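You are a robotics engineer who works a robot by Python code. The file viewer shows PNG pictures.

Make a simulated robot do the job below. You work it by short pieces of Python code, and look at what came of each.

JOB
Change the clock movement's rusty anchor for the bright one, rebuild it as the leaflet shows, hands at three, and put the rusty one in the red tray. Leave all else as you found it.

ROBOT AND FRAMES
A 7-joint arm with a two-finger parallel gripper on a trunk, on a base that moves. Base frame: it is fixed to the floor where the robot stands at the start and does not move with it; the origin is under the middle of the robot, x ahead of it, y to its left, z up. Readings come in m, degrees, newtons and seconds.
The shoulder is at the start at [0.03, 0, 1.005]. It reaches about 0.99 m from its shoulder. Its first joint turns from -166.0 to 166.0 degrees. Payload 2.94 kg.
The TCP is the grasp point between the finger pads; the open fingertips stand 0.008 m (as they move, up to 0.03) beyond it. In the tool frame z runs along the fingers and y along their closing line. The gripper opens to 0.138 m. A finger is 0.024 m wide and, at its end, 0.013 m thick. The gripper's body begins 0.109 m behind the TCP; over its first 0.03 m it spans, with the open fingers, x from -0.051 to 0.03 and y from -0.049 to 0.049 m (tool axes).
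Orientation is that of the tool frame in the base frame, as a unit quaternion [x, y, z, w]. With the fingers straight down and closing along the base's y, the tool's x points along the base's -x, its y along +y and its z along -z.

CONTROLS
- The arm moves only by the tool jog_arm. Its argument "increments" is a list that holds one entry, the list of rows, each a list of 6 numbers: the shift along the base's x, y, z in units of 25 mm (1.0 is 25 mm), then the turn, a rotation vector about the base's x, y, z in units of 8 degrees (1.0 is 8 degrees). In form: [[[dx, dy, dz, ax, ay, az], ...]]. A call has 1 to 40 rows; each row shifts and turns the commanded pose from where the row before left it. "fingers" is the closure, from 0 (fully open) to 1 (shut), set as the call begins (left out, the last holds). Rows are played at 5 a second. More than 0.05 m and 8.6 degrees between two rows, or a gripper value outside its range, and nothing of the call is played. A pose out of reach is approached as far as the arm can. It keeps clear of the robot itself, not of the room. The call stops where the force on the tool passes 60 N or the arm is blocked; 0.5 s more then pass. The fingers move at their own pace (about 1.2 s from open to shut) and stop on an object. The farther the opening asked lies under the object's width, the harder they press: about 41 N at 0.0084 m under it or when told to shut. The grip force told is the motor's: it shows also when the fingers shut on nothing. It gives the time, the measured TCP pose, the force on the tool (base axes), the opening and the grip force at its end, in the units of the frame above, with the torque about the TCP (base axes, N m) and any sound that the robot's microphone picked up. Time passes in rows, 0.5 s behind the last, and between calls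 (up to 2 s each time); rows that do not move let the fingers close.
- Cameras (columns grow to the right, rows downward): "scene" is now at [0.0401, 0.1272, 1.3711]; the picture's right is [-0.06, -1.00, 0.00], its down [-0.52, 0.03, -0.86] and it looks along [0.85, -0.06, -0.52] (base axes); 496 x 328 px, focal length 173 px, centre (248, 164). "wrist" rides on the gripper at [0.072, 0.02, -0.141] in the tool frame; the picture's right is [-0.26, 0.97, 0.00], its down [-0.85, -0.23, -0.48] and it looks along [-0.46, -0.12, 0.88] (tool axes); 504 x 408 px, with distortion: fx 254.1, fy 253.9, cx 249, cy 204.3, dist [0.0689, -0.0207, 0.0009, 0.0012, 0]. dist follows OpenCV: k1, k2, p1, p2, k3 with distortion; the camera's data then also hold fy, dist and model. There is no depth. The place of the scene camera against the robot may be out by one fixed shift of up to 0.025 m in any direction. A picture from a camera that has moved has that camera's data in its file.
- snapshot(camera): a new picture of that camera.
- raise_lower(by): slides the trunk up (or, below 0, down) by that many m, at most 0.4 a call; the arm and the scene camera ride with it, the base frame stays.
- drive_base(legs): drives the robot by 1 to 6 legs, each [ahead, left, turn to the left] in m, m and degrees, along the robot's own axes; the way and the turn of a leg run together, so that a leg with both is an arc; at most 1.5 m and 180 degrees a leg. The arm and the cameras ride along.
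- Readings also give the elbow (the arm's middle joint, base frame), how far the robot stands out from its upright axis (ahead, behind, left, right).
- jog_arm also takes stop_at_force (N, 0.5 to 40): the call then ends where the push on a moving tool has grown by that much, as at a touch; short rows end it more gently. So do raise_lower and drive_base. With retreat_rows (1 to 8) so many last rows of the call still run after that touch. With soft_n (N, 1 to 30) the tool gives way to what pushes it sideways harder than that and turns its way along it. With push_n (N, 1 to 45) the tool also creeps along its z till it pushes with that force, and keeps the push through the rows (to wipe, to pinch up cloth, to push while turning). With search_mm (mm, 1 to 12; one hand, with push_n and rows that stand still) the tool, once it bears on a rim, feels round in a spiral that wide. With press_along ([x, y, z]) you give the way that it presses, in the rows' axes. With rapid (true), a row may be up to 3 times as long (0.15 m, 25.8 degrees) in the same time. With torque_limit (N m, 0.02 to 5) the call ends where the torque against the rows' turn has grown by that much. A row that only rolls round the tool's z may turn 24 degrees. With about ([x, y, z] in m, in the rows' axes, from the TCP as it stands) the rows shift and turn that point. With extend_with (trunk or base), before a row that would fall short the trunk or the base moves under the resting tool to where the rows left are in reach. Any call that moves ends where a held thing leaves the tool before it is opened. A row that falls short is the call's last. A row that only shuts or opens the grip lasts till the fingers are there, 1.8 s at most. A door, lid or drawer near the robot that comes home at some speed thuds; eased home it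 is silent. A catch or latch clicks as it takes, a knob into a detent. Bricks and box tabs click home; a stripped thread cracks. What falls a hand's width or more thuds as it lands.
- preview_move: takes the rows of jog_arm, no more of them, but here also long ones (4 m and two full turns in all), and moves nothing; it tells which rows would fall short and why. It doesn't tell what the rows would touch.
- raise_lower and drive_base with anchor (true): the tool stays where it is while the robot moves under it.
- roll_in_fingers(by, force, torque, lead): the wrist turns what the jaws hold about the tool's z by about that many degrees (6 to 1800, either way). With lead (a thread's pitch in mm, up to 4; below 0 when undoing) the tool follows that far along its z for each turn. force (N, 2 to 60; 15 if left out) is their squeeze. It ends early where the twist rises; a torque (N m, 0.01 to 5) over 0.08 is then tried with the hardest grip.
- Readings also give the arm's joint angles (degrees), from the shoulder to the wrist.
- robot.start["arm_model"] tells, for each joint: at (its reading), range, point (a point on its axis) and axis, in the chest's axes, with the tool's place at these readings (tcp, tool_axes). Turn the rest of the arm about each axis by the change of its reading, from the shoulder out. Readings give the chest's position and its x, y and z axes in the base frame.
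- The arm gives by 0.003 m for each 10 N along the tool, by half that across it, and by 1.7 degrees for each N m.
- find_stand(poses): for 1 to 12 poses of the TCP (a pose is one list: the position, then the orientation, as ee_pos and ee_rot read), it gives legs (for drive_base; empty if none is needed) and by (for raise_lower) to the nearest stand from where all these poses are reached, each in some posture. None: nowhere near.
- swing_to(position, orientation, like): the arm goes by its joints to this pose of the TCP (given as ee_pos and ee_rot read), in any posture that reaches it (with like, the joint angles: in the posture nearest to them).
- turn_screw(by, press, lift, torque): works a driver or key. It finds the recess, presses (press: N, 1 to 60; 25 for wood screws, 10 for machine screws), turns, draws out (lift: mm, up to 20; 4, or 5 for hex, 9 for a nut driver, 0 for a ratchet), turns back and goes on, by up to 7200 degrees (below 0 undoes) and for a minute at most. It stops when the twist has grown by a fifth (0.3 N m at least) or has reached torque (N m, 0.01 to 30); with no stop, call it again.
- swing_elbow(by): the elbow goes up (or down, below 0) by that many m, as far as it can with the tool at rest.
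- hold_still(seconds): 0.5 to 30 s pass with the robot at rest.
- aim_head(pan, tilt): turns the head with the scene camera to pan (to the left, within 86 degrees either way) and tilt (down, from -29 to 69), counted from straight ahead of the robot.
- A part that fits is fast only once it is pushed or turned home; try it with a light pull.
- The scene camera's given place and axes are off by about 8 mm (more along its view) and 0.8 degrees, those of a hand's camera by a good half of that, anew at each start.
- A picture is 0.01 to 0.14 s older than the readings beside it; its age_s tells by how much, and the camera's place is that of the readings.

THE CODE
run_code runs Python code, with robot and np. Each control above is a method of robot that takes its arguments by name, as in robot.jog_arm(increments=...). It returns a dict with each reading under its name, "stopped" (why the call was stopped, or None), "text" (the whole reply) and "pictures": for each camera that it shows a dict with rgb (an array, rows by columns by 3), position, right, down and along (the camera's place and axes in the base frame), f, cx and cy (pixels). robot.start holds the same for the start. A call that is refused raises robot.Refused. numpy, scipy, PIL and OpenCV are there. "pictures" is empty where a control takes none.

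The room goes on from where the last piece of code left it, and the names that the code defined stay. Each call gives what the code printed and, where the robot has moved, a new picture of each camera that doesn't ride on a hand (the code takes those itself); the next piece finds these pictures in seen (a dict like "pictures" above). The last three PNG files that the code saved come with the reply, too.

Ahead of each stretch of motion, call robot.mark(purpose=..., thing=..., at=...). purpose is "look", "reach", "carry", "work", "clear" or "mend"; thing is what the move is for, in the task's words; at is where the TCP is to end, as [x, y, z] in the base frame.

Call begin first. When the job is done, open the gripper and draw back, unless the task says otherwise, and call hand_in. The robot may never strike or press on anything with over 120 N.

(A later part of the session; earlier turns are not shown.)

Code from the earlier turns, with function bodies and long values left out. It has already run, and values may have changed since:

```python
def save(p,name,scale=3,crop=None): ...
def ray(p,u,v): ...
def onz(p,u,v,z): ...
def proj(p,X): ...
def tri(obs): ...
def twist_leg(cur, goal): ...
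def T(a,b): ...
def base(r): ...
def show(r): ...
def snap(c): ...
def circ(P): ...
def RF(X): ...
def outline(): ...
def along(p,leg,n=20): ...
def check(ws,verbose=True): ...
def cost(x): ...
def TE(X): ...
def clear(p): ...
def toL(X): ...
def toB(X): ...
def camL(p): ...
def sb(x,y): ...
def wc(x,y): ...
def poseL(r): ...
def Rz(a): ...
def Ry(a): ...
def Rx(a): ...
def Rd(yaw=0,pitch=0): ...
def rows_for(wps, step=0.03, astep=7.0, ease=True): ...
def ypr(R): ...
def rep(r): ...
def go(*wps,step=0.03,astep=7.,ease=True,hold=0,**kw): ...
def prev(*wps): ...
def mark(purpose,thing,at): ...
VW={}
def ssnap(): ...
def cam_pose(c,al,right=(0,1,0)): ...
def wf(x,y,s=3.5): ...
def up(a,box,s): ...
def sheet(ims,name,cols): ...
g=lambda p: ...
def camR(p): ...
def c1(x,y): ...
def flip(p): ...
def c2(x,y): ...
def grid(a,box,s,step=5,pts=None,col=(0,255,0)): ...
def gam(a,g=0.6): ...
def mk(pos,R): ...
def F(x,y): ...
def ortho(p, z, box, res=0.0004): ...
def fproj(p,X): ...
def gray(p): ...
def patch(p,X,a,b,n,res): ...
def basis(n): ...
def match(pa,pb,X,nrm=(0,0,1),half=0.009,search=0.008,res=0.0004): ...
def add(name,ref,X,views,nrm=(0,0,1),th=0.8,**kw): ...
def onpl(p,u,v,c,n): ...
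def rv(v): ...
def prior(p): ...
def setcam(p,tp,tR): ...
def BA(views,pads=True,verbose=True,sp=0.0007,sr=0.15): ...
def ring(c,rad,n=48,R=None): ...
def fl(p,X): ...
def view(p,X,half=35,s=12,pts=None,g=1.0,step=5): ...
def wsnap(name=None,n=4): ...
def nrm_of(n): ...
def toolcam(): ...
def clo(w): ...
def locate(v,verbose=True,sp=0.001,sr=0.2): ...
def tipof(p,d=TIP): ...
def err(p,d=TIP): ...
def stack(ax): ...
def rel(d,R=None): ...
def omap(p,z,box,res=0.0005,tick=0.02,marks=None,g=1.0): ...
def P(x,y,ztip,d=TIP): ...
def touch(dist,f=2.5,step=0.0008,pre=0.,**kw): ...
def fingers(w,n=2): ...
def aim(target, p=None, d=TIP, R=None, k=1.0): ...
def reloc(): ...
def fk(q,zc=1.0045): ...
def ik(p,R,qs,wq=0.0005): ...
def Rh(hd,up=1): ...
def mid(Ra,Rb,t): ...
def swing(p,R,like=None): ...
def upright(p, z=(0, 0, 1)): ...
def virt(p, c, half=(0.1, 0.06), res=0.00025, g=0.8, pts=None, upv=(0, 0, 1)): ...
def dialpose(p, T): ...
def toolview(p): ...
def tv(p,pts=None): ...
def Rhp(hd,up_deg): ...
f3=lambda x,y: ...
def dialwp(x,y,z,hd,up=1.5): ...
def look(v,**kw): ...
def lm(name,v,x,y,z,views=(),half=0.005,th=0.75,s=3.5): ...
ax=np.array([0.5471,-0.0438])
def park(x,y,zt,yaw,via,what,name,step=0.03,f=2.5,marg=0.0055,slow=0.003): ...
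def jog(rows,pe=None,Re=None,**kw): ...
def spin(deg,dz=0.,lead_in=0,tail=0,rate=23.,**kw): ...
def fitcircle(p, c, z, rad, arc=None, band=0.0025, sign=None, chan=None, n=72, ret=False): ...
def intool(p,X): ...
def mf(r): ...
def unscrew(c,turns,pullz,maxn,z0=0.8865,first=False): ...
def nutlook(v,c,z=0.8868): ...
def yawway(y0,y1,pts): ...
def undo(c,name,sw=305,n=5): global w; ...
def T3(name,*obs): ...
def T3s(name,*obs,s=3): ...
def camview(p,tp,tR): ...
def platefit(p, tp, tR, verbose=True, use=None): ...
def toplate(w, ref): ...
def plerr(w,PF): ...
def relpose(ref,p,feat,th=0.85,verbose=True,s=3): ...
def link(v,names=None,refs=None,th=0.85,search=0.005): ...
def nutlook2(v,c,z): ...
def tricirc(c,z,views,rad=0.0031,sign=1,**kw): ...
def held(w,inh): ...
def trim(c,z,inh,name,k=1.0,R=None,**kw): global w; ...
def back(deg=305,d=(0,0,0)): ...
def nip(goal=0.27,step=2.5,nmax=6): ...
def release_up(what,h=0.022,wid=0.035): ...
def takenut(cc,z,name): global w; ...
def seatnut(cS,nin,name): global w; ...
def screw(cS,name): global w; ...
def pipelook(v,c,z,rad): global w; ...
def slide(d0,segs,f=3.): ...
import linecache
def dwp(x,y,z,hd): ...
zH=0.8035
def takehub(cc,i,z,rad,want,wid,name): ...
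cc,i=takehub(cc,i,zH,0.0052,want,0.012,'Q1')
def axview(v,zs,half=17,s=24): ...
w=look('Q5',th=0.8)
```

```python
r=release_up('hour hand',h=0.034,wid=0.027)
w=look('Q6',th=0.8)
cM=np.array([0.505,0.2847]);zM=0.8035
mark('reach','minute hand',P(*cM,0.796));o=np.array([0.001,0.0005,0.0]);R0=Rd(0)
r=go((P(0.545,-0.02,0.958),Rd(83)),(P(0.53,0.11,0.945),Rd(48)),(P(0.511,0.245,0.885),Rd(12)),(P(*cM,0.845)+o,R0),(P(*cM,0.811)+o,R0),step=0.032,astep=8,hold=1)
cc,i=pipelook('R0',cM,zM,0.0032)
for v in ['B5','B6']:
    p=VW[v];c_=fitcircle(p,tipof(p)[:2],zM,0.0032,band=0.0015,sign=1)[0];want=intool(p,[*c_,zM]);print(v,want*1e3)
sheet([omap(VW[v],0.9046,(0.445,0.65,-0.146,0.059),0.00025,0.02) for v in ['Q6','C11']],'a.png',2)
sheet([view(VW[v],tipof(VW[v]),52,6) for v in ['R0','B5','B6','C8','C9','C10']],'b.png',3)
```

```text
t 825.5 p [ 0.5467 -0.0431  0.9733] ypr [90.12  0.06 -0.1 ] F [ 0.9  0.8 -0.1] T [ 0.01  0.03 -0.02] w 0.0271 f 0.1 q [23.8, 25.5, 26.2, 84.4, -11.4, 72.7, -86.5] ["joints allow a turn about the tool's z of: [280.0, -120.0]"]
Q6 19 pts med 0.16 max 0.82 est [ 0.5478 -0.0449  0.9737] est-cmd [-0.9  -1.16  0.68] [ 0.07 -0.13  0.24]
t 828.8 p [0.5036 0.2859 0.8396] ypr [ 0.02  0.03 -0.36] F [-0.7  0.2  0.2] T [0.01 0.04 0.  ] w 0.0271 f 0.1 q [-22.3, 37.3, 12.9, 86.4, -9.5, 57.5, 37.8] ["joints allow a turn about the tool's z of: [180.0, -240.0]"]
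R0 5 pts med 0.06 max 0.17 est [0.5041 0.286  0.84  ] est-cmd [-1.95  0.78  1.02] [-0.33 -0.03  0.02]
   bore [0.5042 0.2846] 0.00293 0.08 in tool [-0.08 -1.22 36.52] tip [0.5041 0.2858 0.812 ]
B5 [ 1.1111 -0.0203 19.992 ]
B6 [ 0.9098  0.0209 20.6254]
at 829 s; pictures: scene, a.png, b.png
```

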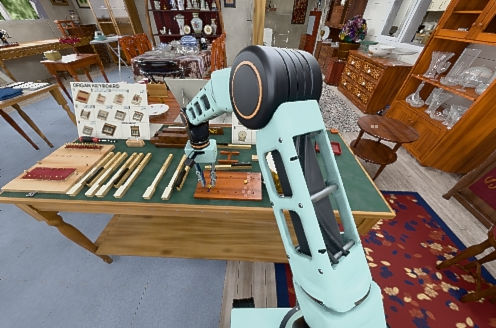

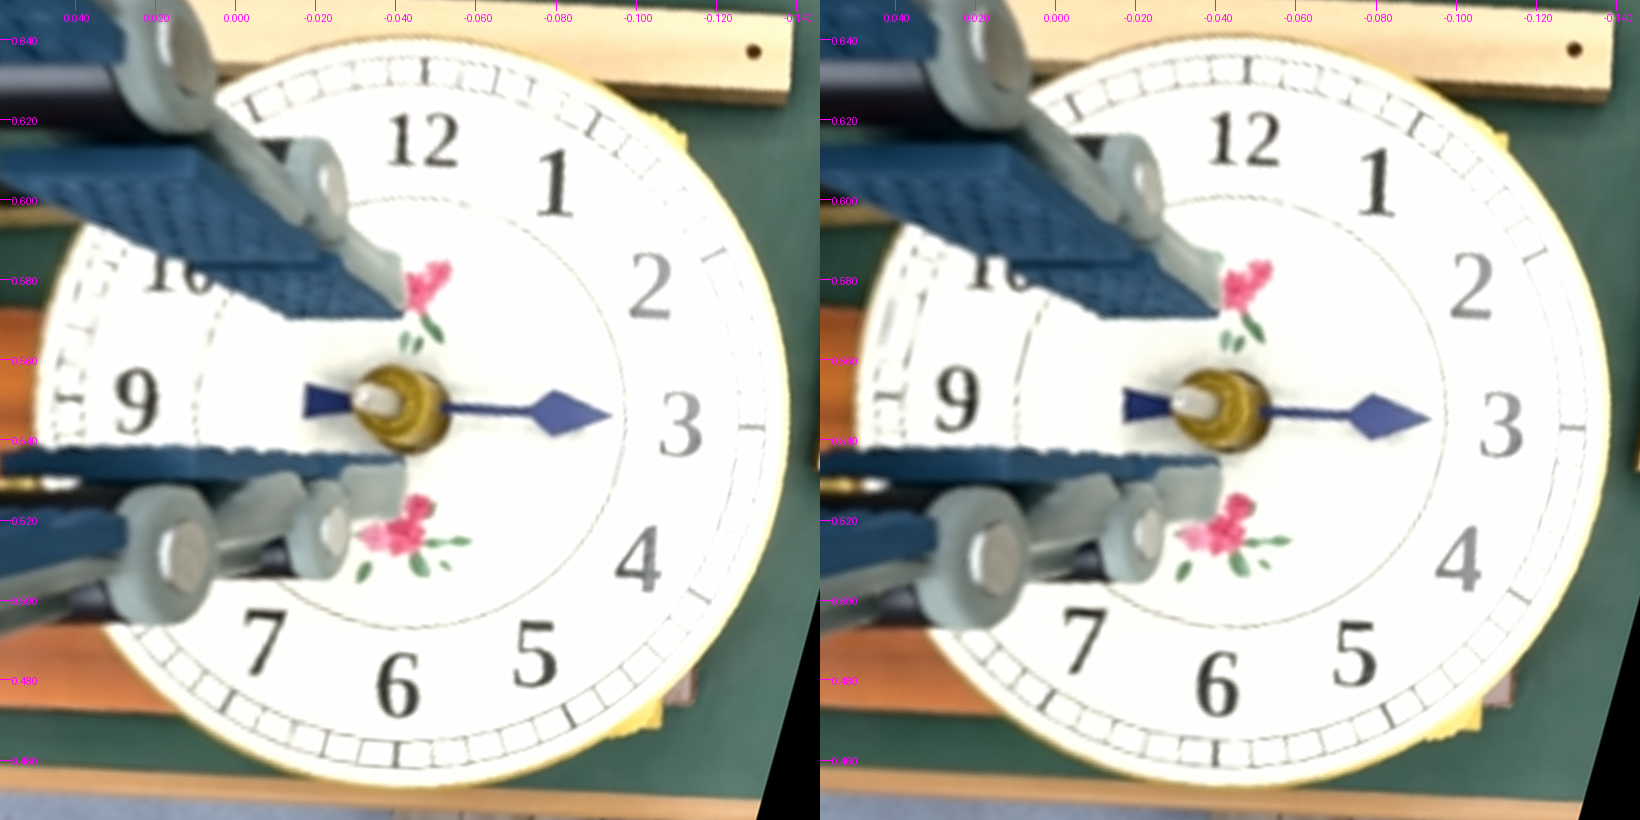

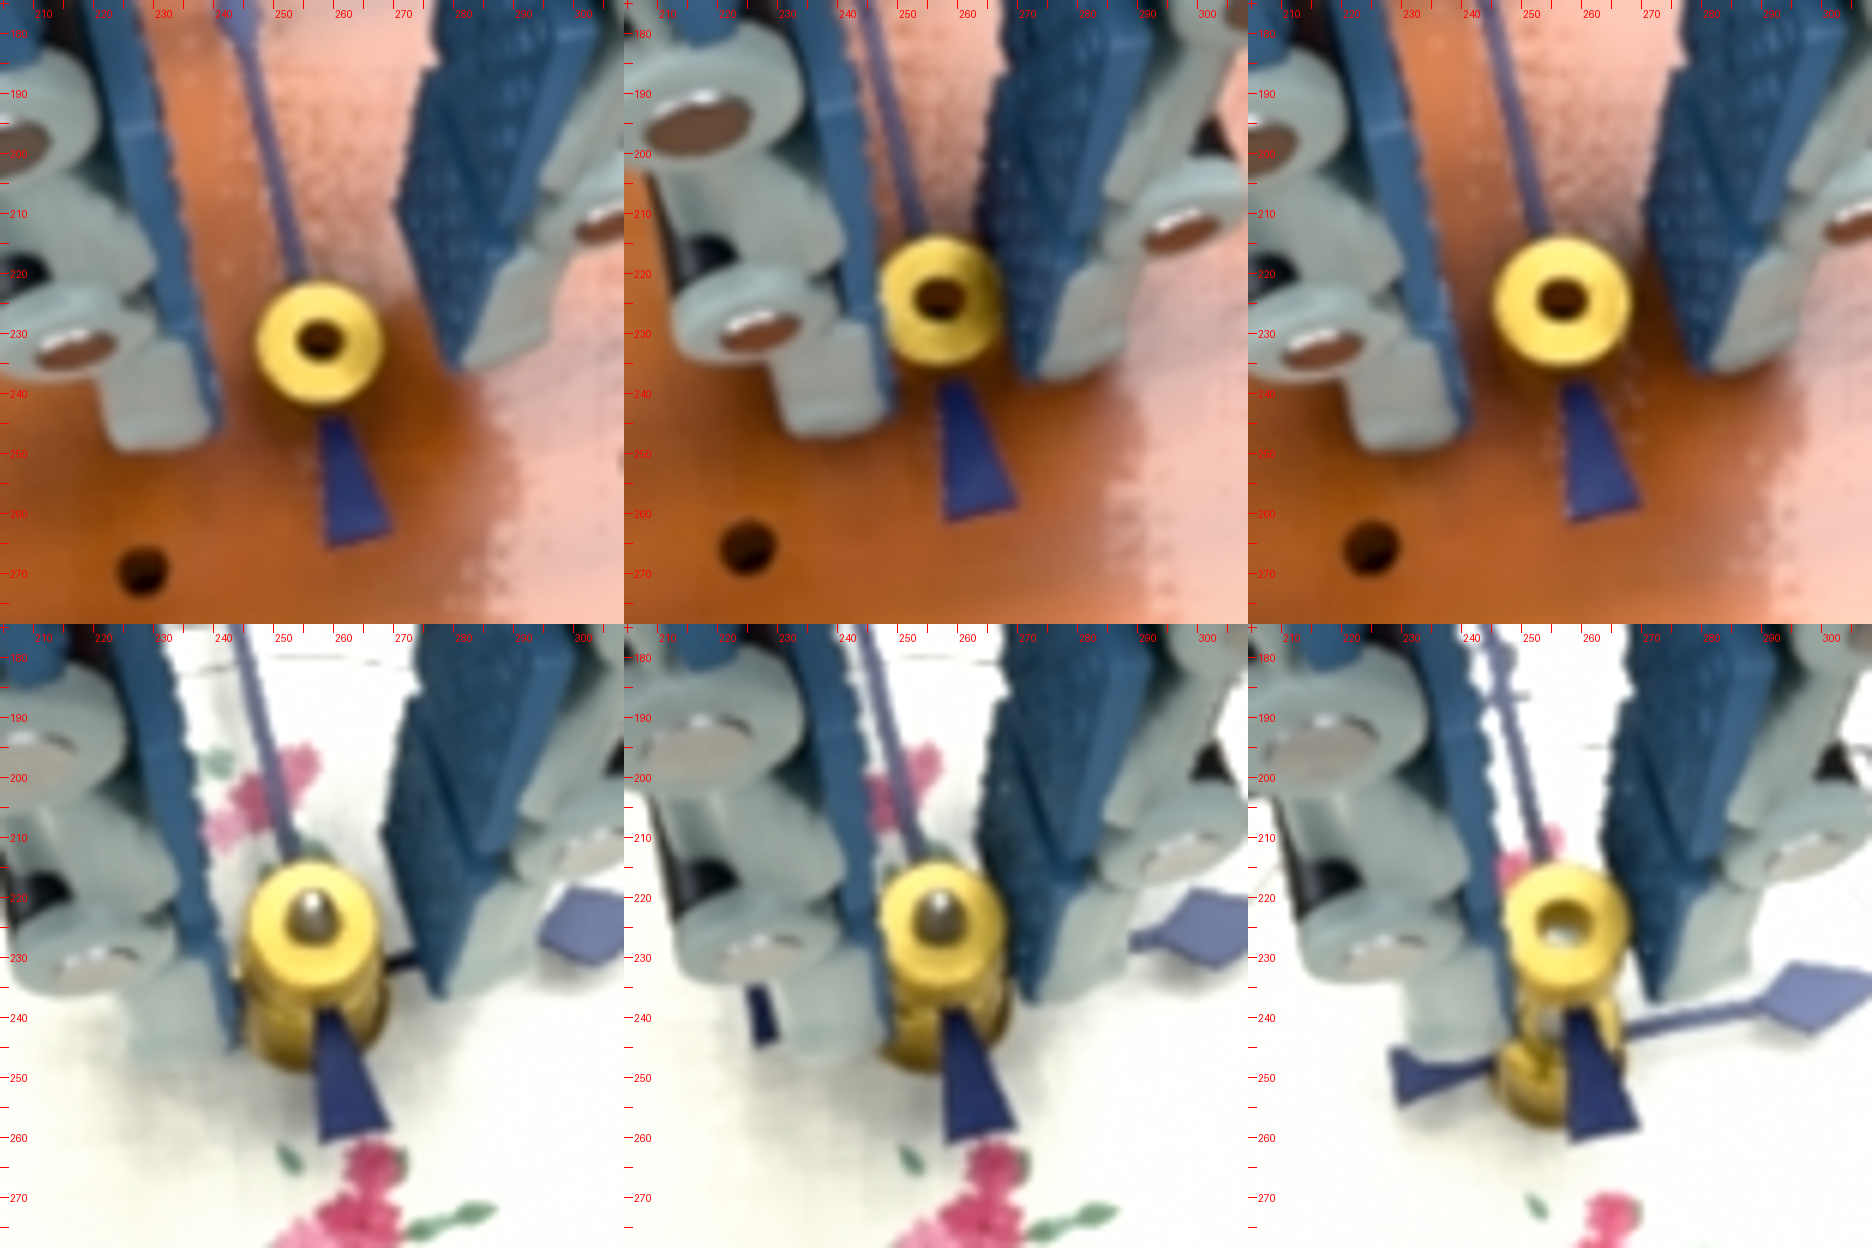

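```python
want=np.array([0.0010,0.0,0.0202])
cc,i=takehub(cc,i,zM,0.003,want,0.0105,'R1');hin=i.copy()
mark('carry','minute hand',P(*ax,0.922));AX2=np.array([0.5477,-0.0440]);o=np.array([0.0008+0.0012,0.0,0.0])
r=go(rel([0,0,0.02]),(P(0.508,0.272,0.865),R0),(P(0.52,0.19,0.93),R0),(P(0.536,0.06,0.958),R0),(P(0.547,-0.03,0.958),R0),(P(*AX2,0.952)+o,R0),(P(*AX2,0.942)+o,R0),step=0.024,hold=1)
w=look('R2',th=0.8);print(tipof(w),held(w,hin))
sheet([view(VW[v],tipof(VW[v])+[0,0,-0.004],40,11) for v in ['R2','C10']],'a.png',2)
```

```text
t 830.5 p [0.5047 0.283  0.8238] ypr [ 0.16  0.14 -0.39] F [-0.5  0.7  0.5] T [0.01 0.   0.  ] w 0.0271 f 0.1 q [-22.3, 38.4, 12.6, 87.2, -9.8, 55.5, 37.7] ["joints allow a turn about the tool's z of: [180.0, -240.0]"]
R1a 4 pts med 0.10 max 0.14 est [0.5051 0.284  0.8242] est-cmd [-2.03  0.16  1.2 ] [-0.31 -0.13  0.03]
   bore [0.5042 0.2846] 0.00293 0.02 in tool [ 0.93  0.67 20.67] tip [0.5051 0.2839 0.7962]
t 831.5 p [0.5047 0.2829 0.8237] ypr [ 0.16  0.14 -0.39] F [-0.1  0.4 -0.1] T [ 0.02 -0.02 -0.01] w 0.0159 f 19.9 q [-22.3, 38.5, 12.6, 87.2, -9.8, 55.5, 37.7] ['mean force: [-0.15, 0.03, -0.11]', "joints allow a turn about the tool's z of: [180.0, -240.0]"]
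R1b 3 pts med 0.05 max 0.06 est [0.5051 0.2841 0.824 ] est-cmd [-1.97  0.17  1.02] [-0.35 -0.11 -0.  ]
   bore [0.5042 0.2839] 0.00299 0.07 in tool [ 0.95 -0.06 20.5 ] tip [0.5052 0.2839 0.796 ]
t 836.1 p [ 0.5481 -0.0447  0.97  ] ypr [ 0.16  0.14 -0.39] F [0.4 0.6 0.9] T [-0.01 -0.   -0.01] w 0.0159 f 19.8 q [9.0, 24.1, 5.8, 84.5, -2.8, 71.5, -2.9] ["joints allow a turn about the tool's z of: [190.0, -210.0]"]
R2 16 pts med 0.32 max 0.63 est [ 0.5491 -0.0447  0.971 ] est-cmd [-0.56 -0.72  1.03] [-0.24 -0.01  0.06]
[ 0.5491 -0.0448  0.943 ] [ 0.5482 -0.0449  0.9505]
at 836 s; pictures: scene, a.png
```

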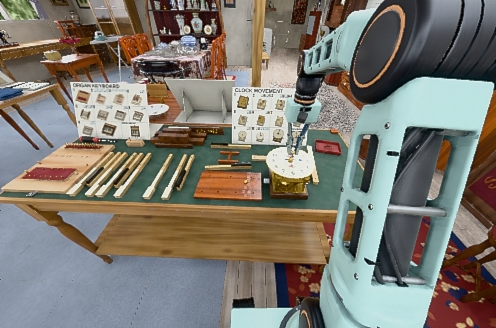

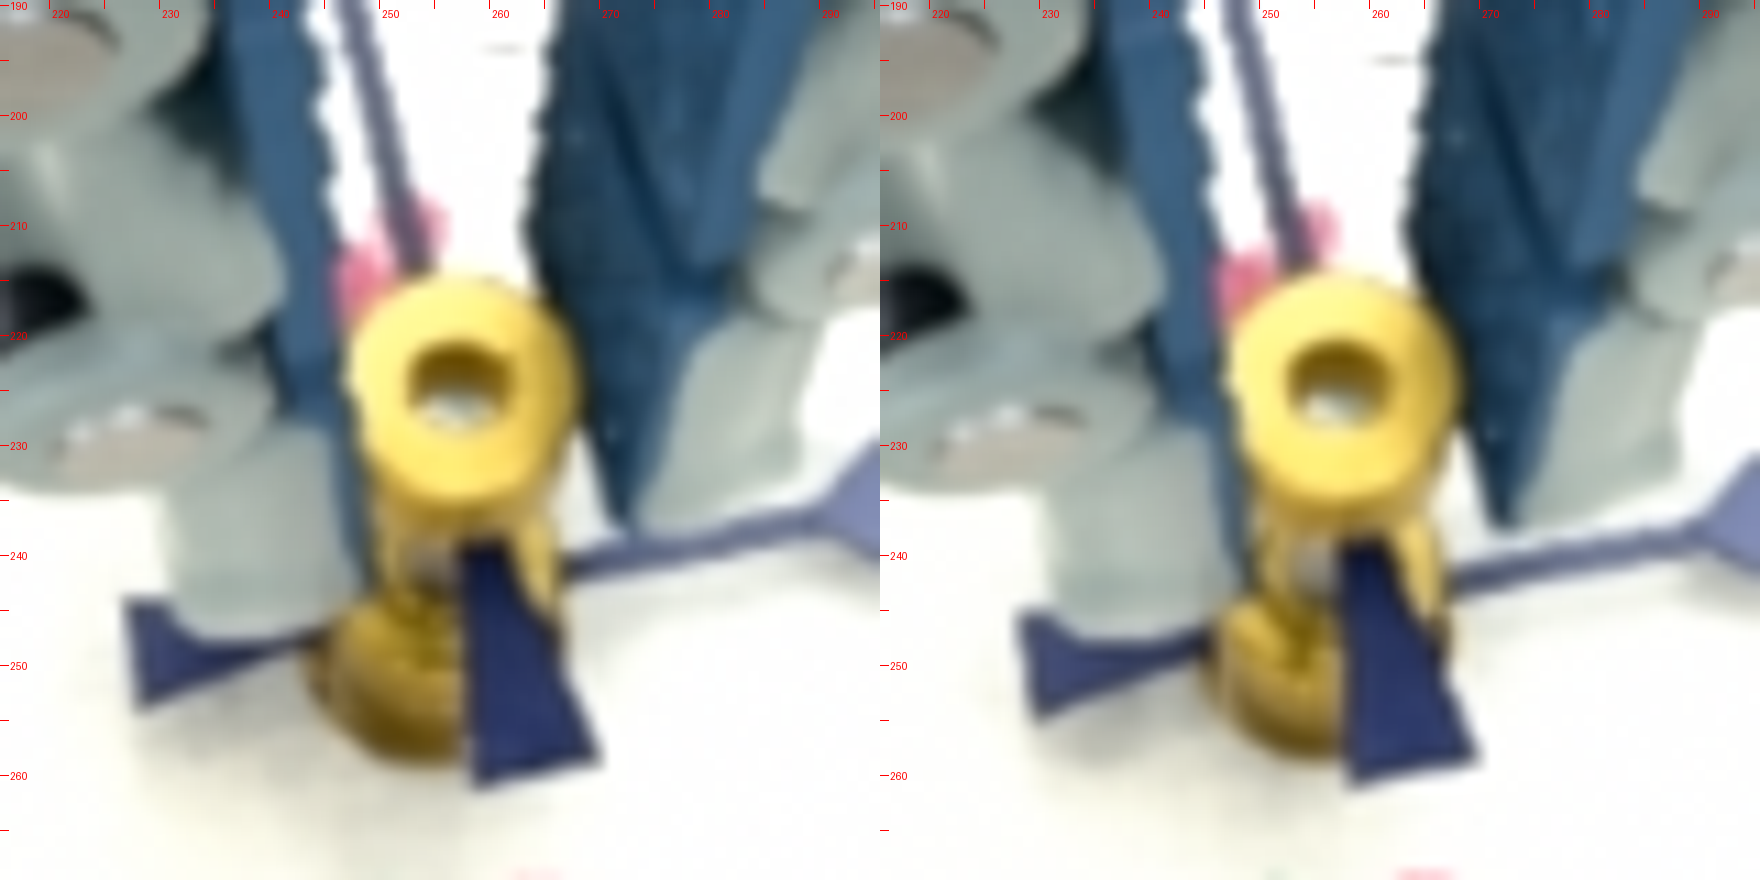

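```python
r=slide([-0.0004,0.0007,-0.003],[(0.0215,0.001)],f=4)
w=look('R3',th=0.8);print(tipof(w))
sheet([view(VW[v],tipof(VW[v])+[0,0,-0.004],40,11) for v in ['R3','C9']],'a.png',2)
```

```text
t 841.2 p [ 0.5481 -0.044   0.9501] ypr [ 0.16  0.14 -0.39] F [ 0.4  0.8 -0.1] T [ 0.01 -0.03  0.03] w 0.0159 f 19.6 q [10.6, 24.8, 8.1, 86.9, -3.9, 68.4, -2.0] ["joints allow a turn about the tool's z of: [220.0, -210.0]", "stopped in row 23: the force on the tool changed by as much as was asked; the commanded pose now lies on the row's line, as far along as the tool got"]
R3 14 pts med 0.32 max 0.48 est [ 0.548 -0.044  0.95 ] est-cmd [-1.26 -0.66 -0.07] [-0.19  0.11  0.07]
[ 0.548  -0.0441  0.922 ]
at 841 s; pictures: scene, a.png
```

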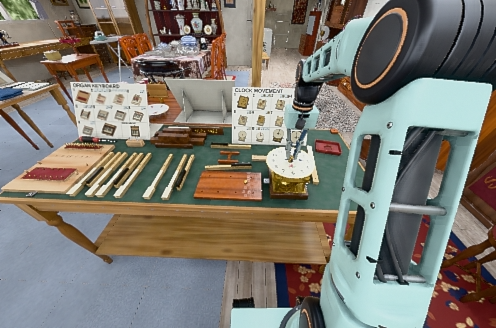

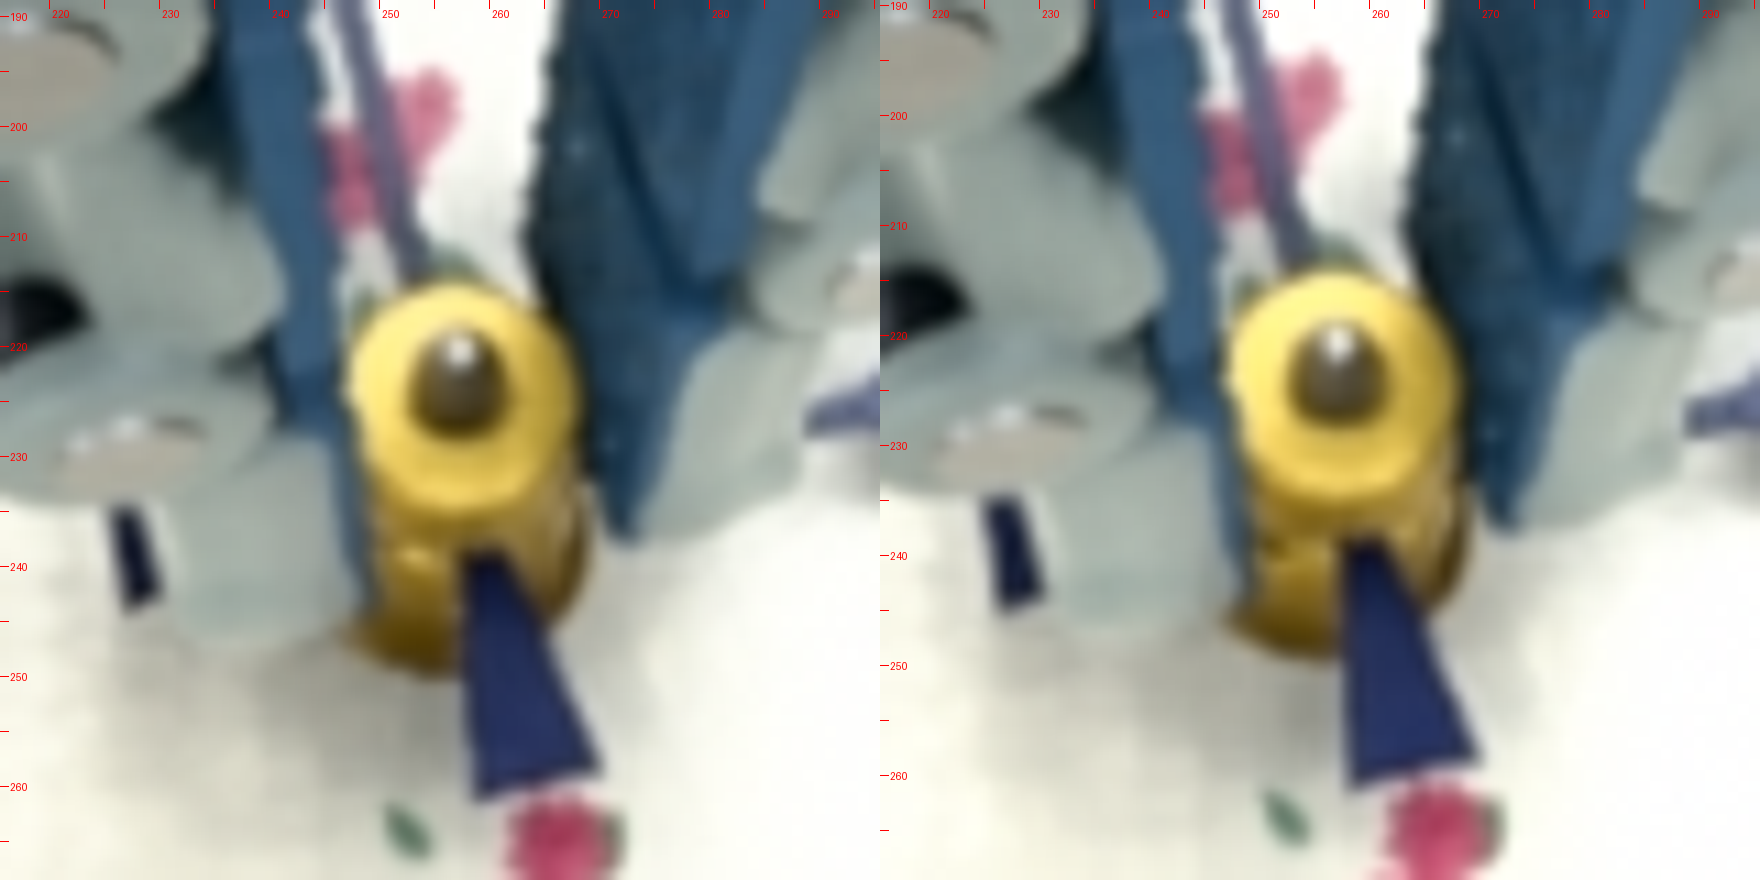

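```python
r=release_up('minute hand',h=0.029,wid=0.0265)
w=look('R4',th=0.8)
cC=np.array([0.5295,0.1346])
mark('reach','cap',P(*cC,0.7965));o=np.array([0.0015,0.0006,-0.0005])
r=go((P(0.545,-0.02,0.957),R0),(P(0.537,0.07,0.945),R0),(P(0.531,0.122,0.895),R0),(P(*cC,0.85)+o,R0),(P(*cC,0.812)+o,R0),step=0.032,hold=1)
w=look('S0',th=0.8);print(tipof(w))
sheet([omap(VW[v],0.9046,(0.445,0.65,-0.146,0.059),0.00025,0.02) for v in ['R4','C7']],'a.png',2)
sheet([view(VW[v],tipof(VW[v]),35,9) for v in ['S0','B2','B3','C4','C5','C6']],'b.png',3)
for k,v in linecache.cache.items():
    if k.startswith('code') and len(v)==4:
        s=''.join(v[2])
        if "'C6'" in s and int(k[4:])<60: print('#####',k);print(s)
```

```text
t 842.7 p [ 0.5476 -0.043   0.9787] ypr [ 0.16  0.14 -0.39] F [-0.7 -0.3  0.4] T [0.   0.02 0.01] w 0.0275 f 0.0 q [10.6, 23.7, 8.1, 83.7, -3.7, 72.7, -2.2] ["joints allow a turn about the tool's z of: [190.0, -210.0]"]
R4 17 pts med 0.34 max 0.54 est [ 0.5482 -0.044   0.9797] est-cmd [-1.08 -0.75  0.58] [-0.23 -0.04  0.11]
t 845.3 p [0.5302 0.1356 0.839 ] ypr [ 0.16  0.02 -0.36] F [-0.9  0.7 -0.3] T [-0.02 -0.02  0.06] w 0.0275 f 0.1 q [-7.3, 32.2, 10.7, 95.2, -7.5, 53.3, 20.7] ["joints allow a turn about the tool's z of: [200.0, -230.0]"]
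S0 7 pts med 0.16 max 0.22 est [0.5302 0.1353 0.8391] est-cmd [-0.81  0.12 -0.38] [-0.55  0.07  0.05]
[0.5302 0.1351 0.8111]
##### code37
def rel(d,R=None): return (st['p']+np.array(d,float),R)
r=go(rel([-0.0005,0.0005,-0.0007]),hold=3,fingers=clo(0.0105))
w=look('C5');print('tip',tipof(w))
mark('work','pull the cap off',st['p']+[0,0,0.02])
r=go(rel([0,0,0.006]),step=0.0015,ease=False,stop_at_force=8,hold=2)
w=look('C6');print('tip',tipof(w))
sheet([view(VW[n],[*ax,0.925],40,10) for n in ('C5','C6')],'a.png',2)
at 845 s; pictures: scene, a.png, b.png
```

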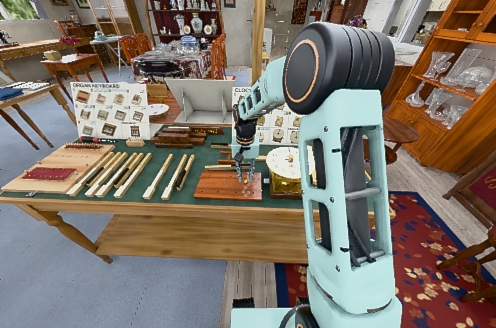

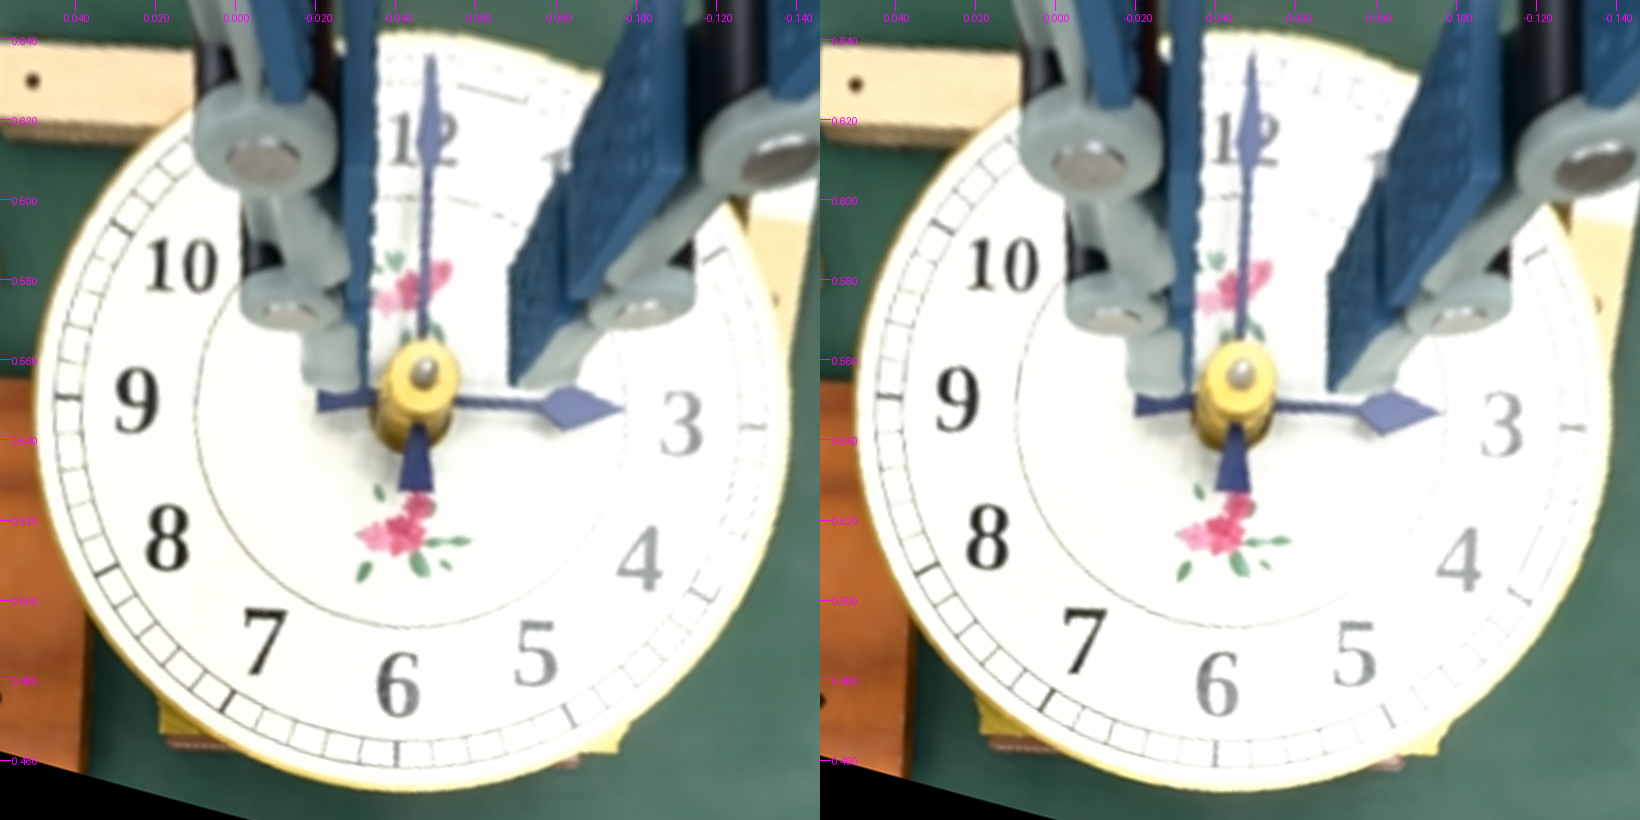

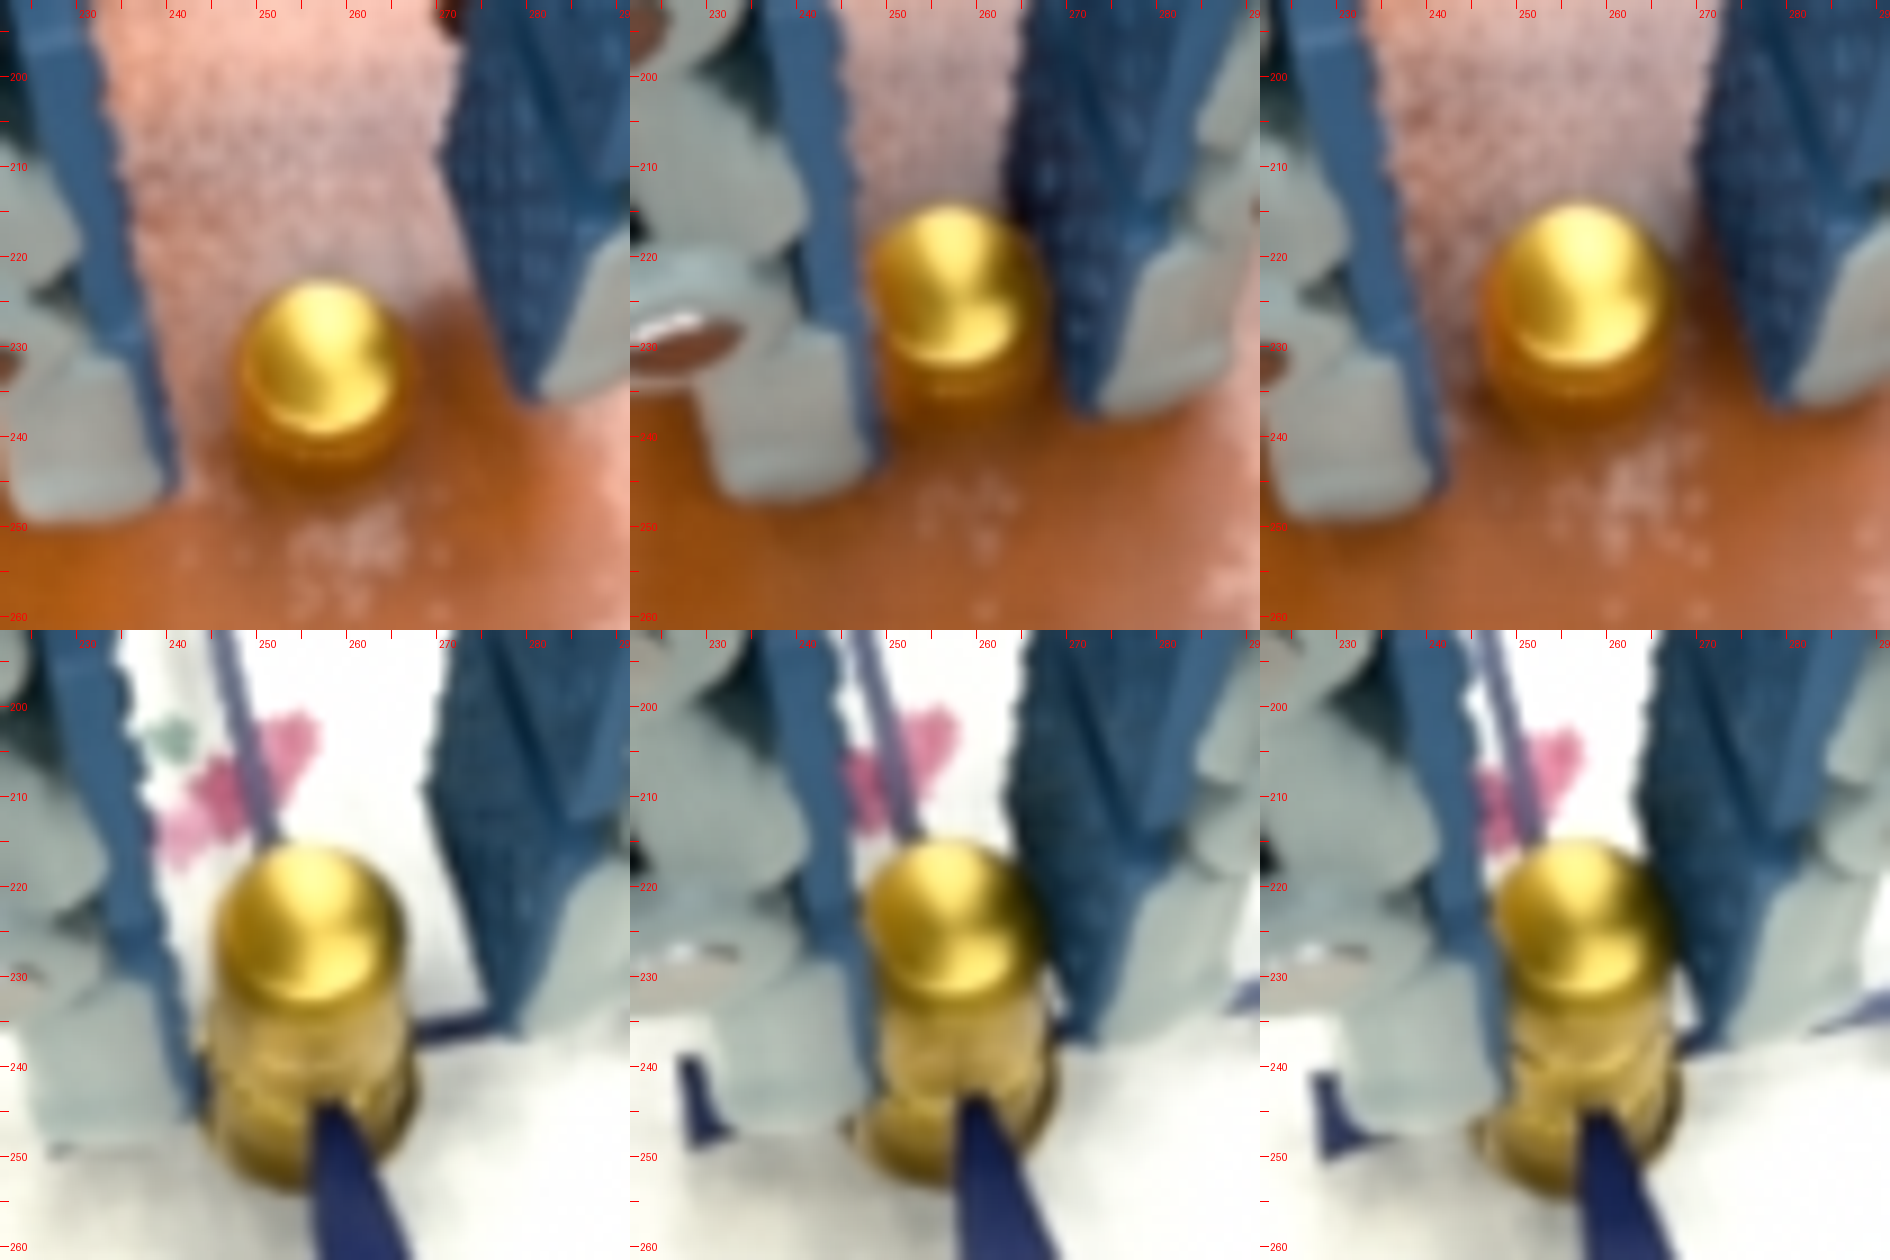

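```python
d=tipof(VW['B2'])-tipof(w)
r=go(rel(d*[1,1,0.5]),rel(d),step=0.004,hold=1,stop_at_force=3);assert not r['stopped']
w=look('S1',th=0.8);e=tipof(VW['B2'])-tipof(w);print(e)
if abs(e[1])>0.0008 or abs(e[0])>0.001: r=go(rel(e*0.8),ease=False)
r=fingers(0.007,2)
w=look('S2',th=0.8);print(tipof(w),tipof(VW['B2']))
def capc(p):
    z=tipof(p)[2]+0.007;c_,rr,e=fitcircle(p,tipof(p)[:2],z,0.0072,band=0.0015,sign=-1,chan=[0.3,1,-1],arc=[(-40,40),(140,220)]);return intool(p,[*c_,z]),rr
for v in ['S2','B2','C5']: print(v,capc(VW[v]))
mark('carry','cap',P(*ax,0.932));o=np.array([0.001,0.0005,0.0]);TCp=np.array([0.5480,-0.0439])
r=go(rel([0,0,0.02]),(P(0.531,0.128,0.87),R0),(P(0.535,0.09,0.935),R0),(P(0.543,0.01,0.961),R0),(P(0.548,-0.035,0.959),R0),(P(*TCp,0.952)+o,R0),(P(*TCp,0.943)+o,R0),step=0.024,hold=1)
w=look('S3',th=0.8);print(tipof(w),capc(w))
sheet([view(VW[v],tipof(VW[v]),35,9) for v in ['S2','B2','S3','C6']],'a.png',2)
```

```text
t 846.9 p [0.529  0.1348 0.8238] ypr [ 0.16  0.14 -0.39] F [0.3 0.3 0. ] T [-0.    0.04 -0.01] w 0.0275 f 0.1 q [-7.4, 33.2, 10.5, 96.1, -7.7, 51.4, 20.9] ["joints allow a turn about the tool's z of: [200.0, -230.0]"]
S1 5 pts med 0.08 max 0.43 est [0.5294 0.1346 0.8247] est-cmd [-1.34 -0.11 -0.07] [-0.31  0.01  0.07]
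[ 0.0005  0.0001 -0.0003]
t 847.9 p [0.529  0.1348 0.8238] ypr [ 0.16  0.14 -0.39] F [-0.2 -0.4  0.1] T [-0.04  0.   -0.04] w 0.0161 f 34.4 q [-7.4, 33.2, 10.5, 96.1, -7.7, 51.4, 20.9] ['mean force: [-0.15, 0.04, -0.14]', "joints allow a turn about the tool's z of: [200.0, -230.0]"]
S2 5 pts med 0.07 max 0.41 est [0.5293 0.1346 0.8247] est-cmd [-1.36 -0.07 -0.11] [-0.32  0.02  0.06]
[0.5293 0.1344 0.7967] [0.5299 0.1345 0.7964]
S2 (array([-0.0005, -0.0003,  0.021 ]), np.float64(0.006669877491496373))
B2 (array([-0.0002, -0.0004,  0.021 ]), np.float64(0.006633684344870678))
C5 (array([-0.0001,  0.    ,  0.021 ]), np.float64(0.006528599527770923))
t 851.5 p [ 0.5482 -0.0438  0.9705] ypr [ 0.16  0.14 -0.39] F [-0.2 -1.  -0.5] T [-0.02  0.01  0.04] w 0.0161 f 34.3 q [9.5, 23.9, 6.6, 84.7, -3.2, 71.4, -2.6] ["joints allow a turn about the tool's z of: [190.0, -210.0]"]
S3 16 pts med 0.35 max 0.64 est [ 0.5482 -0.044   0.9712] est-cmd [-0.82 -0.62  0.18] [-0.27 -0.01  0.07]
[ 0.5482 -0.0442  0.9432] (array([-0.0005,  0.0003,  0.021 ]), np.float64(0.006655111584506082))
at 852 s; pictures: scene, a.png
```

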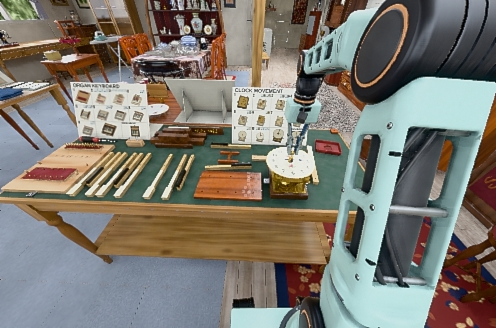

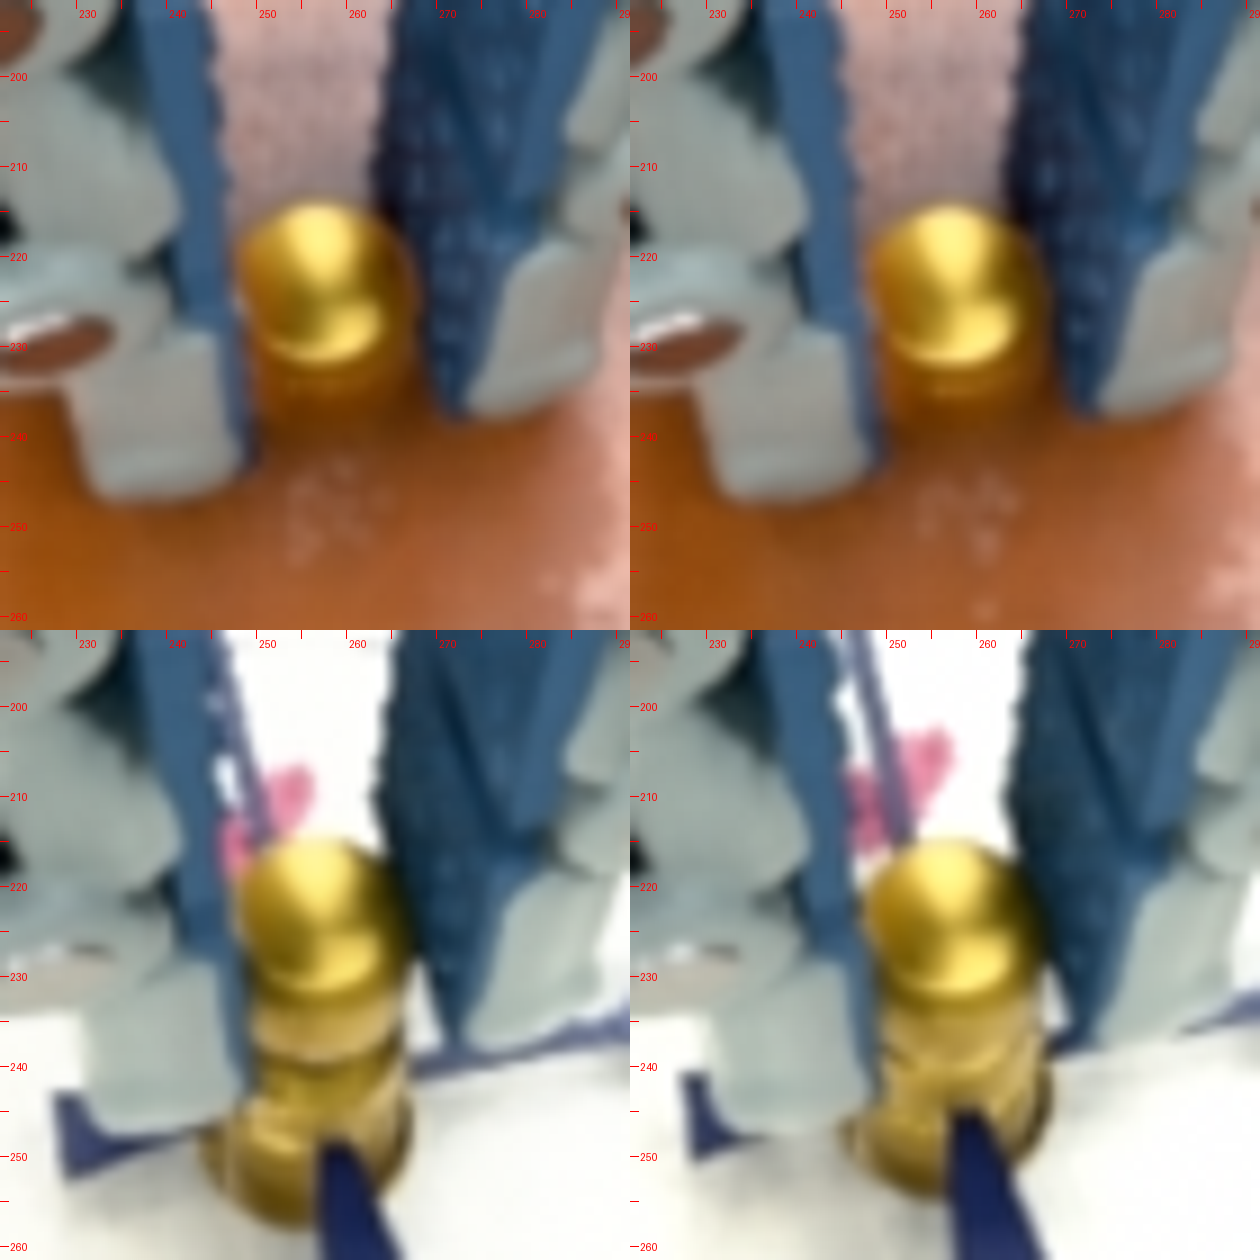

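```python
mark('work','press the cap home',P(*ax,0.932))
r=slide([-0.0006,0.0005,-0.002],[(0.004,0.0013),(0.0105,0.0006)],f=12)
print(r['text'].split('stops so far')[-1])
w=look('S4',th=0.8);print(tipof(w),capc(w))
sheet([view(VW[v],tipof(VW[v]),35,11) for v in ['S4','C5']],'a.png',2)
```

```text
t 856.3 p [ 0.5466 -0.0452  0.9584] ypr [ 0.02  0.28 -0.31] F [-0.4 -0.3 10.1] T [-0.01  0.03  0.02] w 0.0161 f 34.8 q [9.5, 24.3, 6.6, 86.1, -3.2, 69.5, -2.5] ["joints allow a turn about the tool's z of: [190.0, -210.0]", 'heard: snap']
: 2
S4 15 pts med 0.31 max 1.90 est [ 0.5476 -0.0439  0.9595] est-cmd [-0.82 -1.04  5.02] [-0.21 -0.11  0.04]
[ 0.5476 -0.044   0.9315] (array([-0.0004,  0.0004,  0.021 ]), np.float64(0.006608736602189996))
at 856 s; pictures: scene, a.png
```

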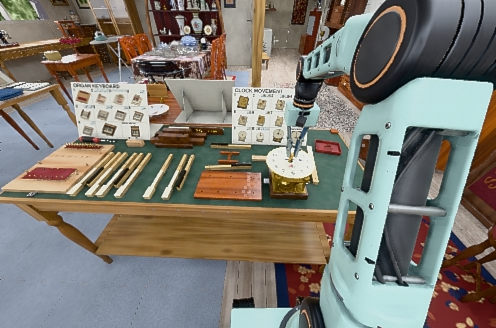

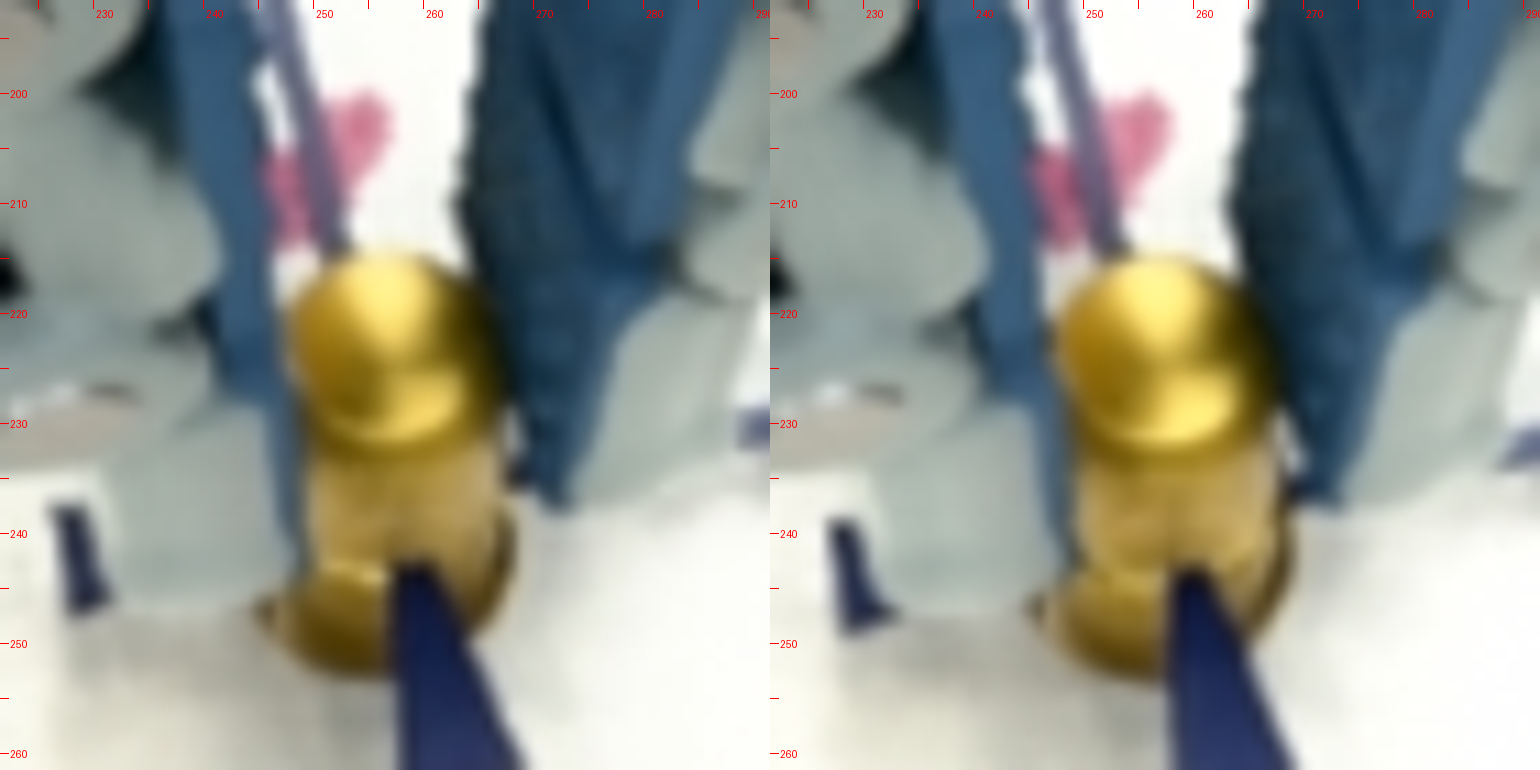

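```python
mark('clear','clock movement',[0.50,-0.04,1.06])
r=go(rel([0,0,0.0035]),ease=False)
r=release_up('cap',h=0.033,wid=0.03)
w=look('S5',th=0.8)
mark('clear','clock movement',[0.52,-0.044,1.06])
r=go(rel([-0.004,0,0.03]),([0.52,-0.044,1.06],R0),step=0.02,hold=1,fingers=0.0)
w=look('S6',th=0.8)
sheet([omap(VW[v],0.9046,(0.445,0.65,-0.146,0.059),0.00025,0.02) for v in ['S5','C3']],'a.png',2)
save(flip(w),'b.png',3)
```

```text
t 856.7 p [ 0.5467 -0.0453  0.9585] ypr [ 0.02  0.16 -0.28] F [ 0.9 -0.   3.3] T [ 0.04 -0.03  0.  ] w 0.0161 f 34.8 q [9.5, 24.3, 6.6, 86.1, -3.2, 69.6, -2.5] ["joints allow a turn about the tool's z of: [190.0, -210.0]"]
t 858.6 p [ 0.5469 -0.0435  0.9898] ypr [ 0.02  0.16 -0.28] F [-0.   0.4 -0.3] T [ 0.   -0.01  0.  ] w 0.0301 f 0.2 q [9.5, 23.1, 6.6, 82.6, -2.9, 74.2, -2.7] ["joints allow a turn about the tool's z of: [190.0, -180.0]"]
S5 19 pts med 0.26 max 0.92 est [ 0.5474 -0.0438  0.9911] est-cmd [-0.99 -0.9   0.14] [-0.24 -0.1   0.1 ]
t 860.3 p [ 0.5173 -0.044   1.059 ] ypr [ 0.05  0.3  -0.2 ] F [-0.5  0.5  1.1] T [-0.04  0.02  0.  ] w 0.1377 f 0.0 q [10.0, 17.0, 6.5, 80.2, -2.2, 82.6, -3.6] ["joints allow a turn about the tool's z of: [180.0, -180.0]"]
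S6 32 pts med 0.18 max 0.59 est [ 0.5191 -0.0443  1.0599] est-cmd [-0.86 -0.35 -0.13] [-0.3  -0.33  0.1 ]
at 860 s; pictures: scene, a.png, b.png
```

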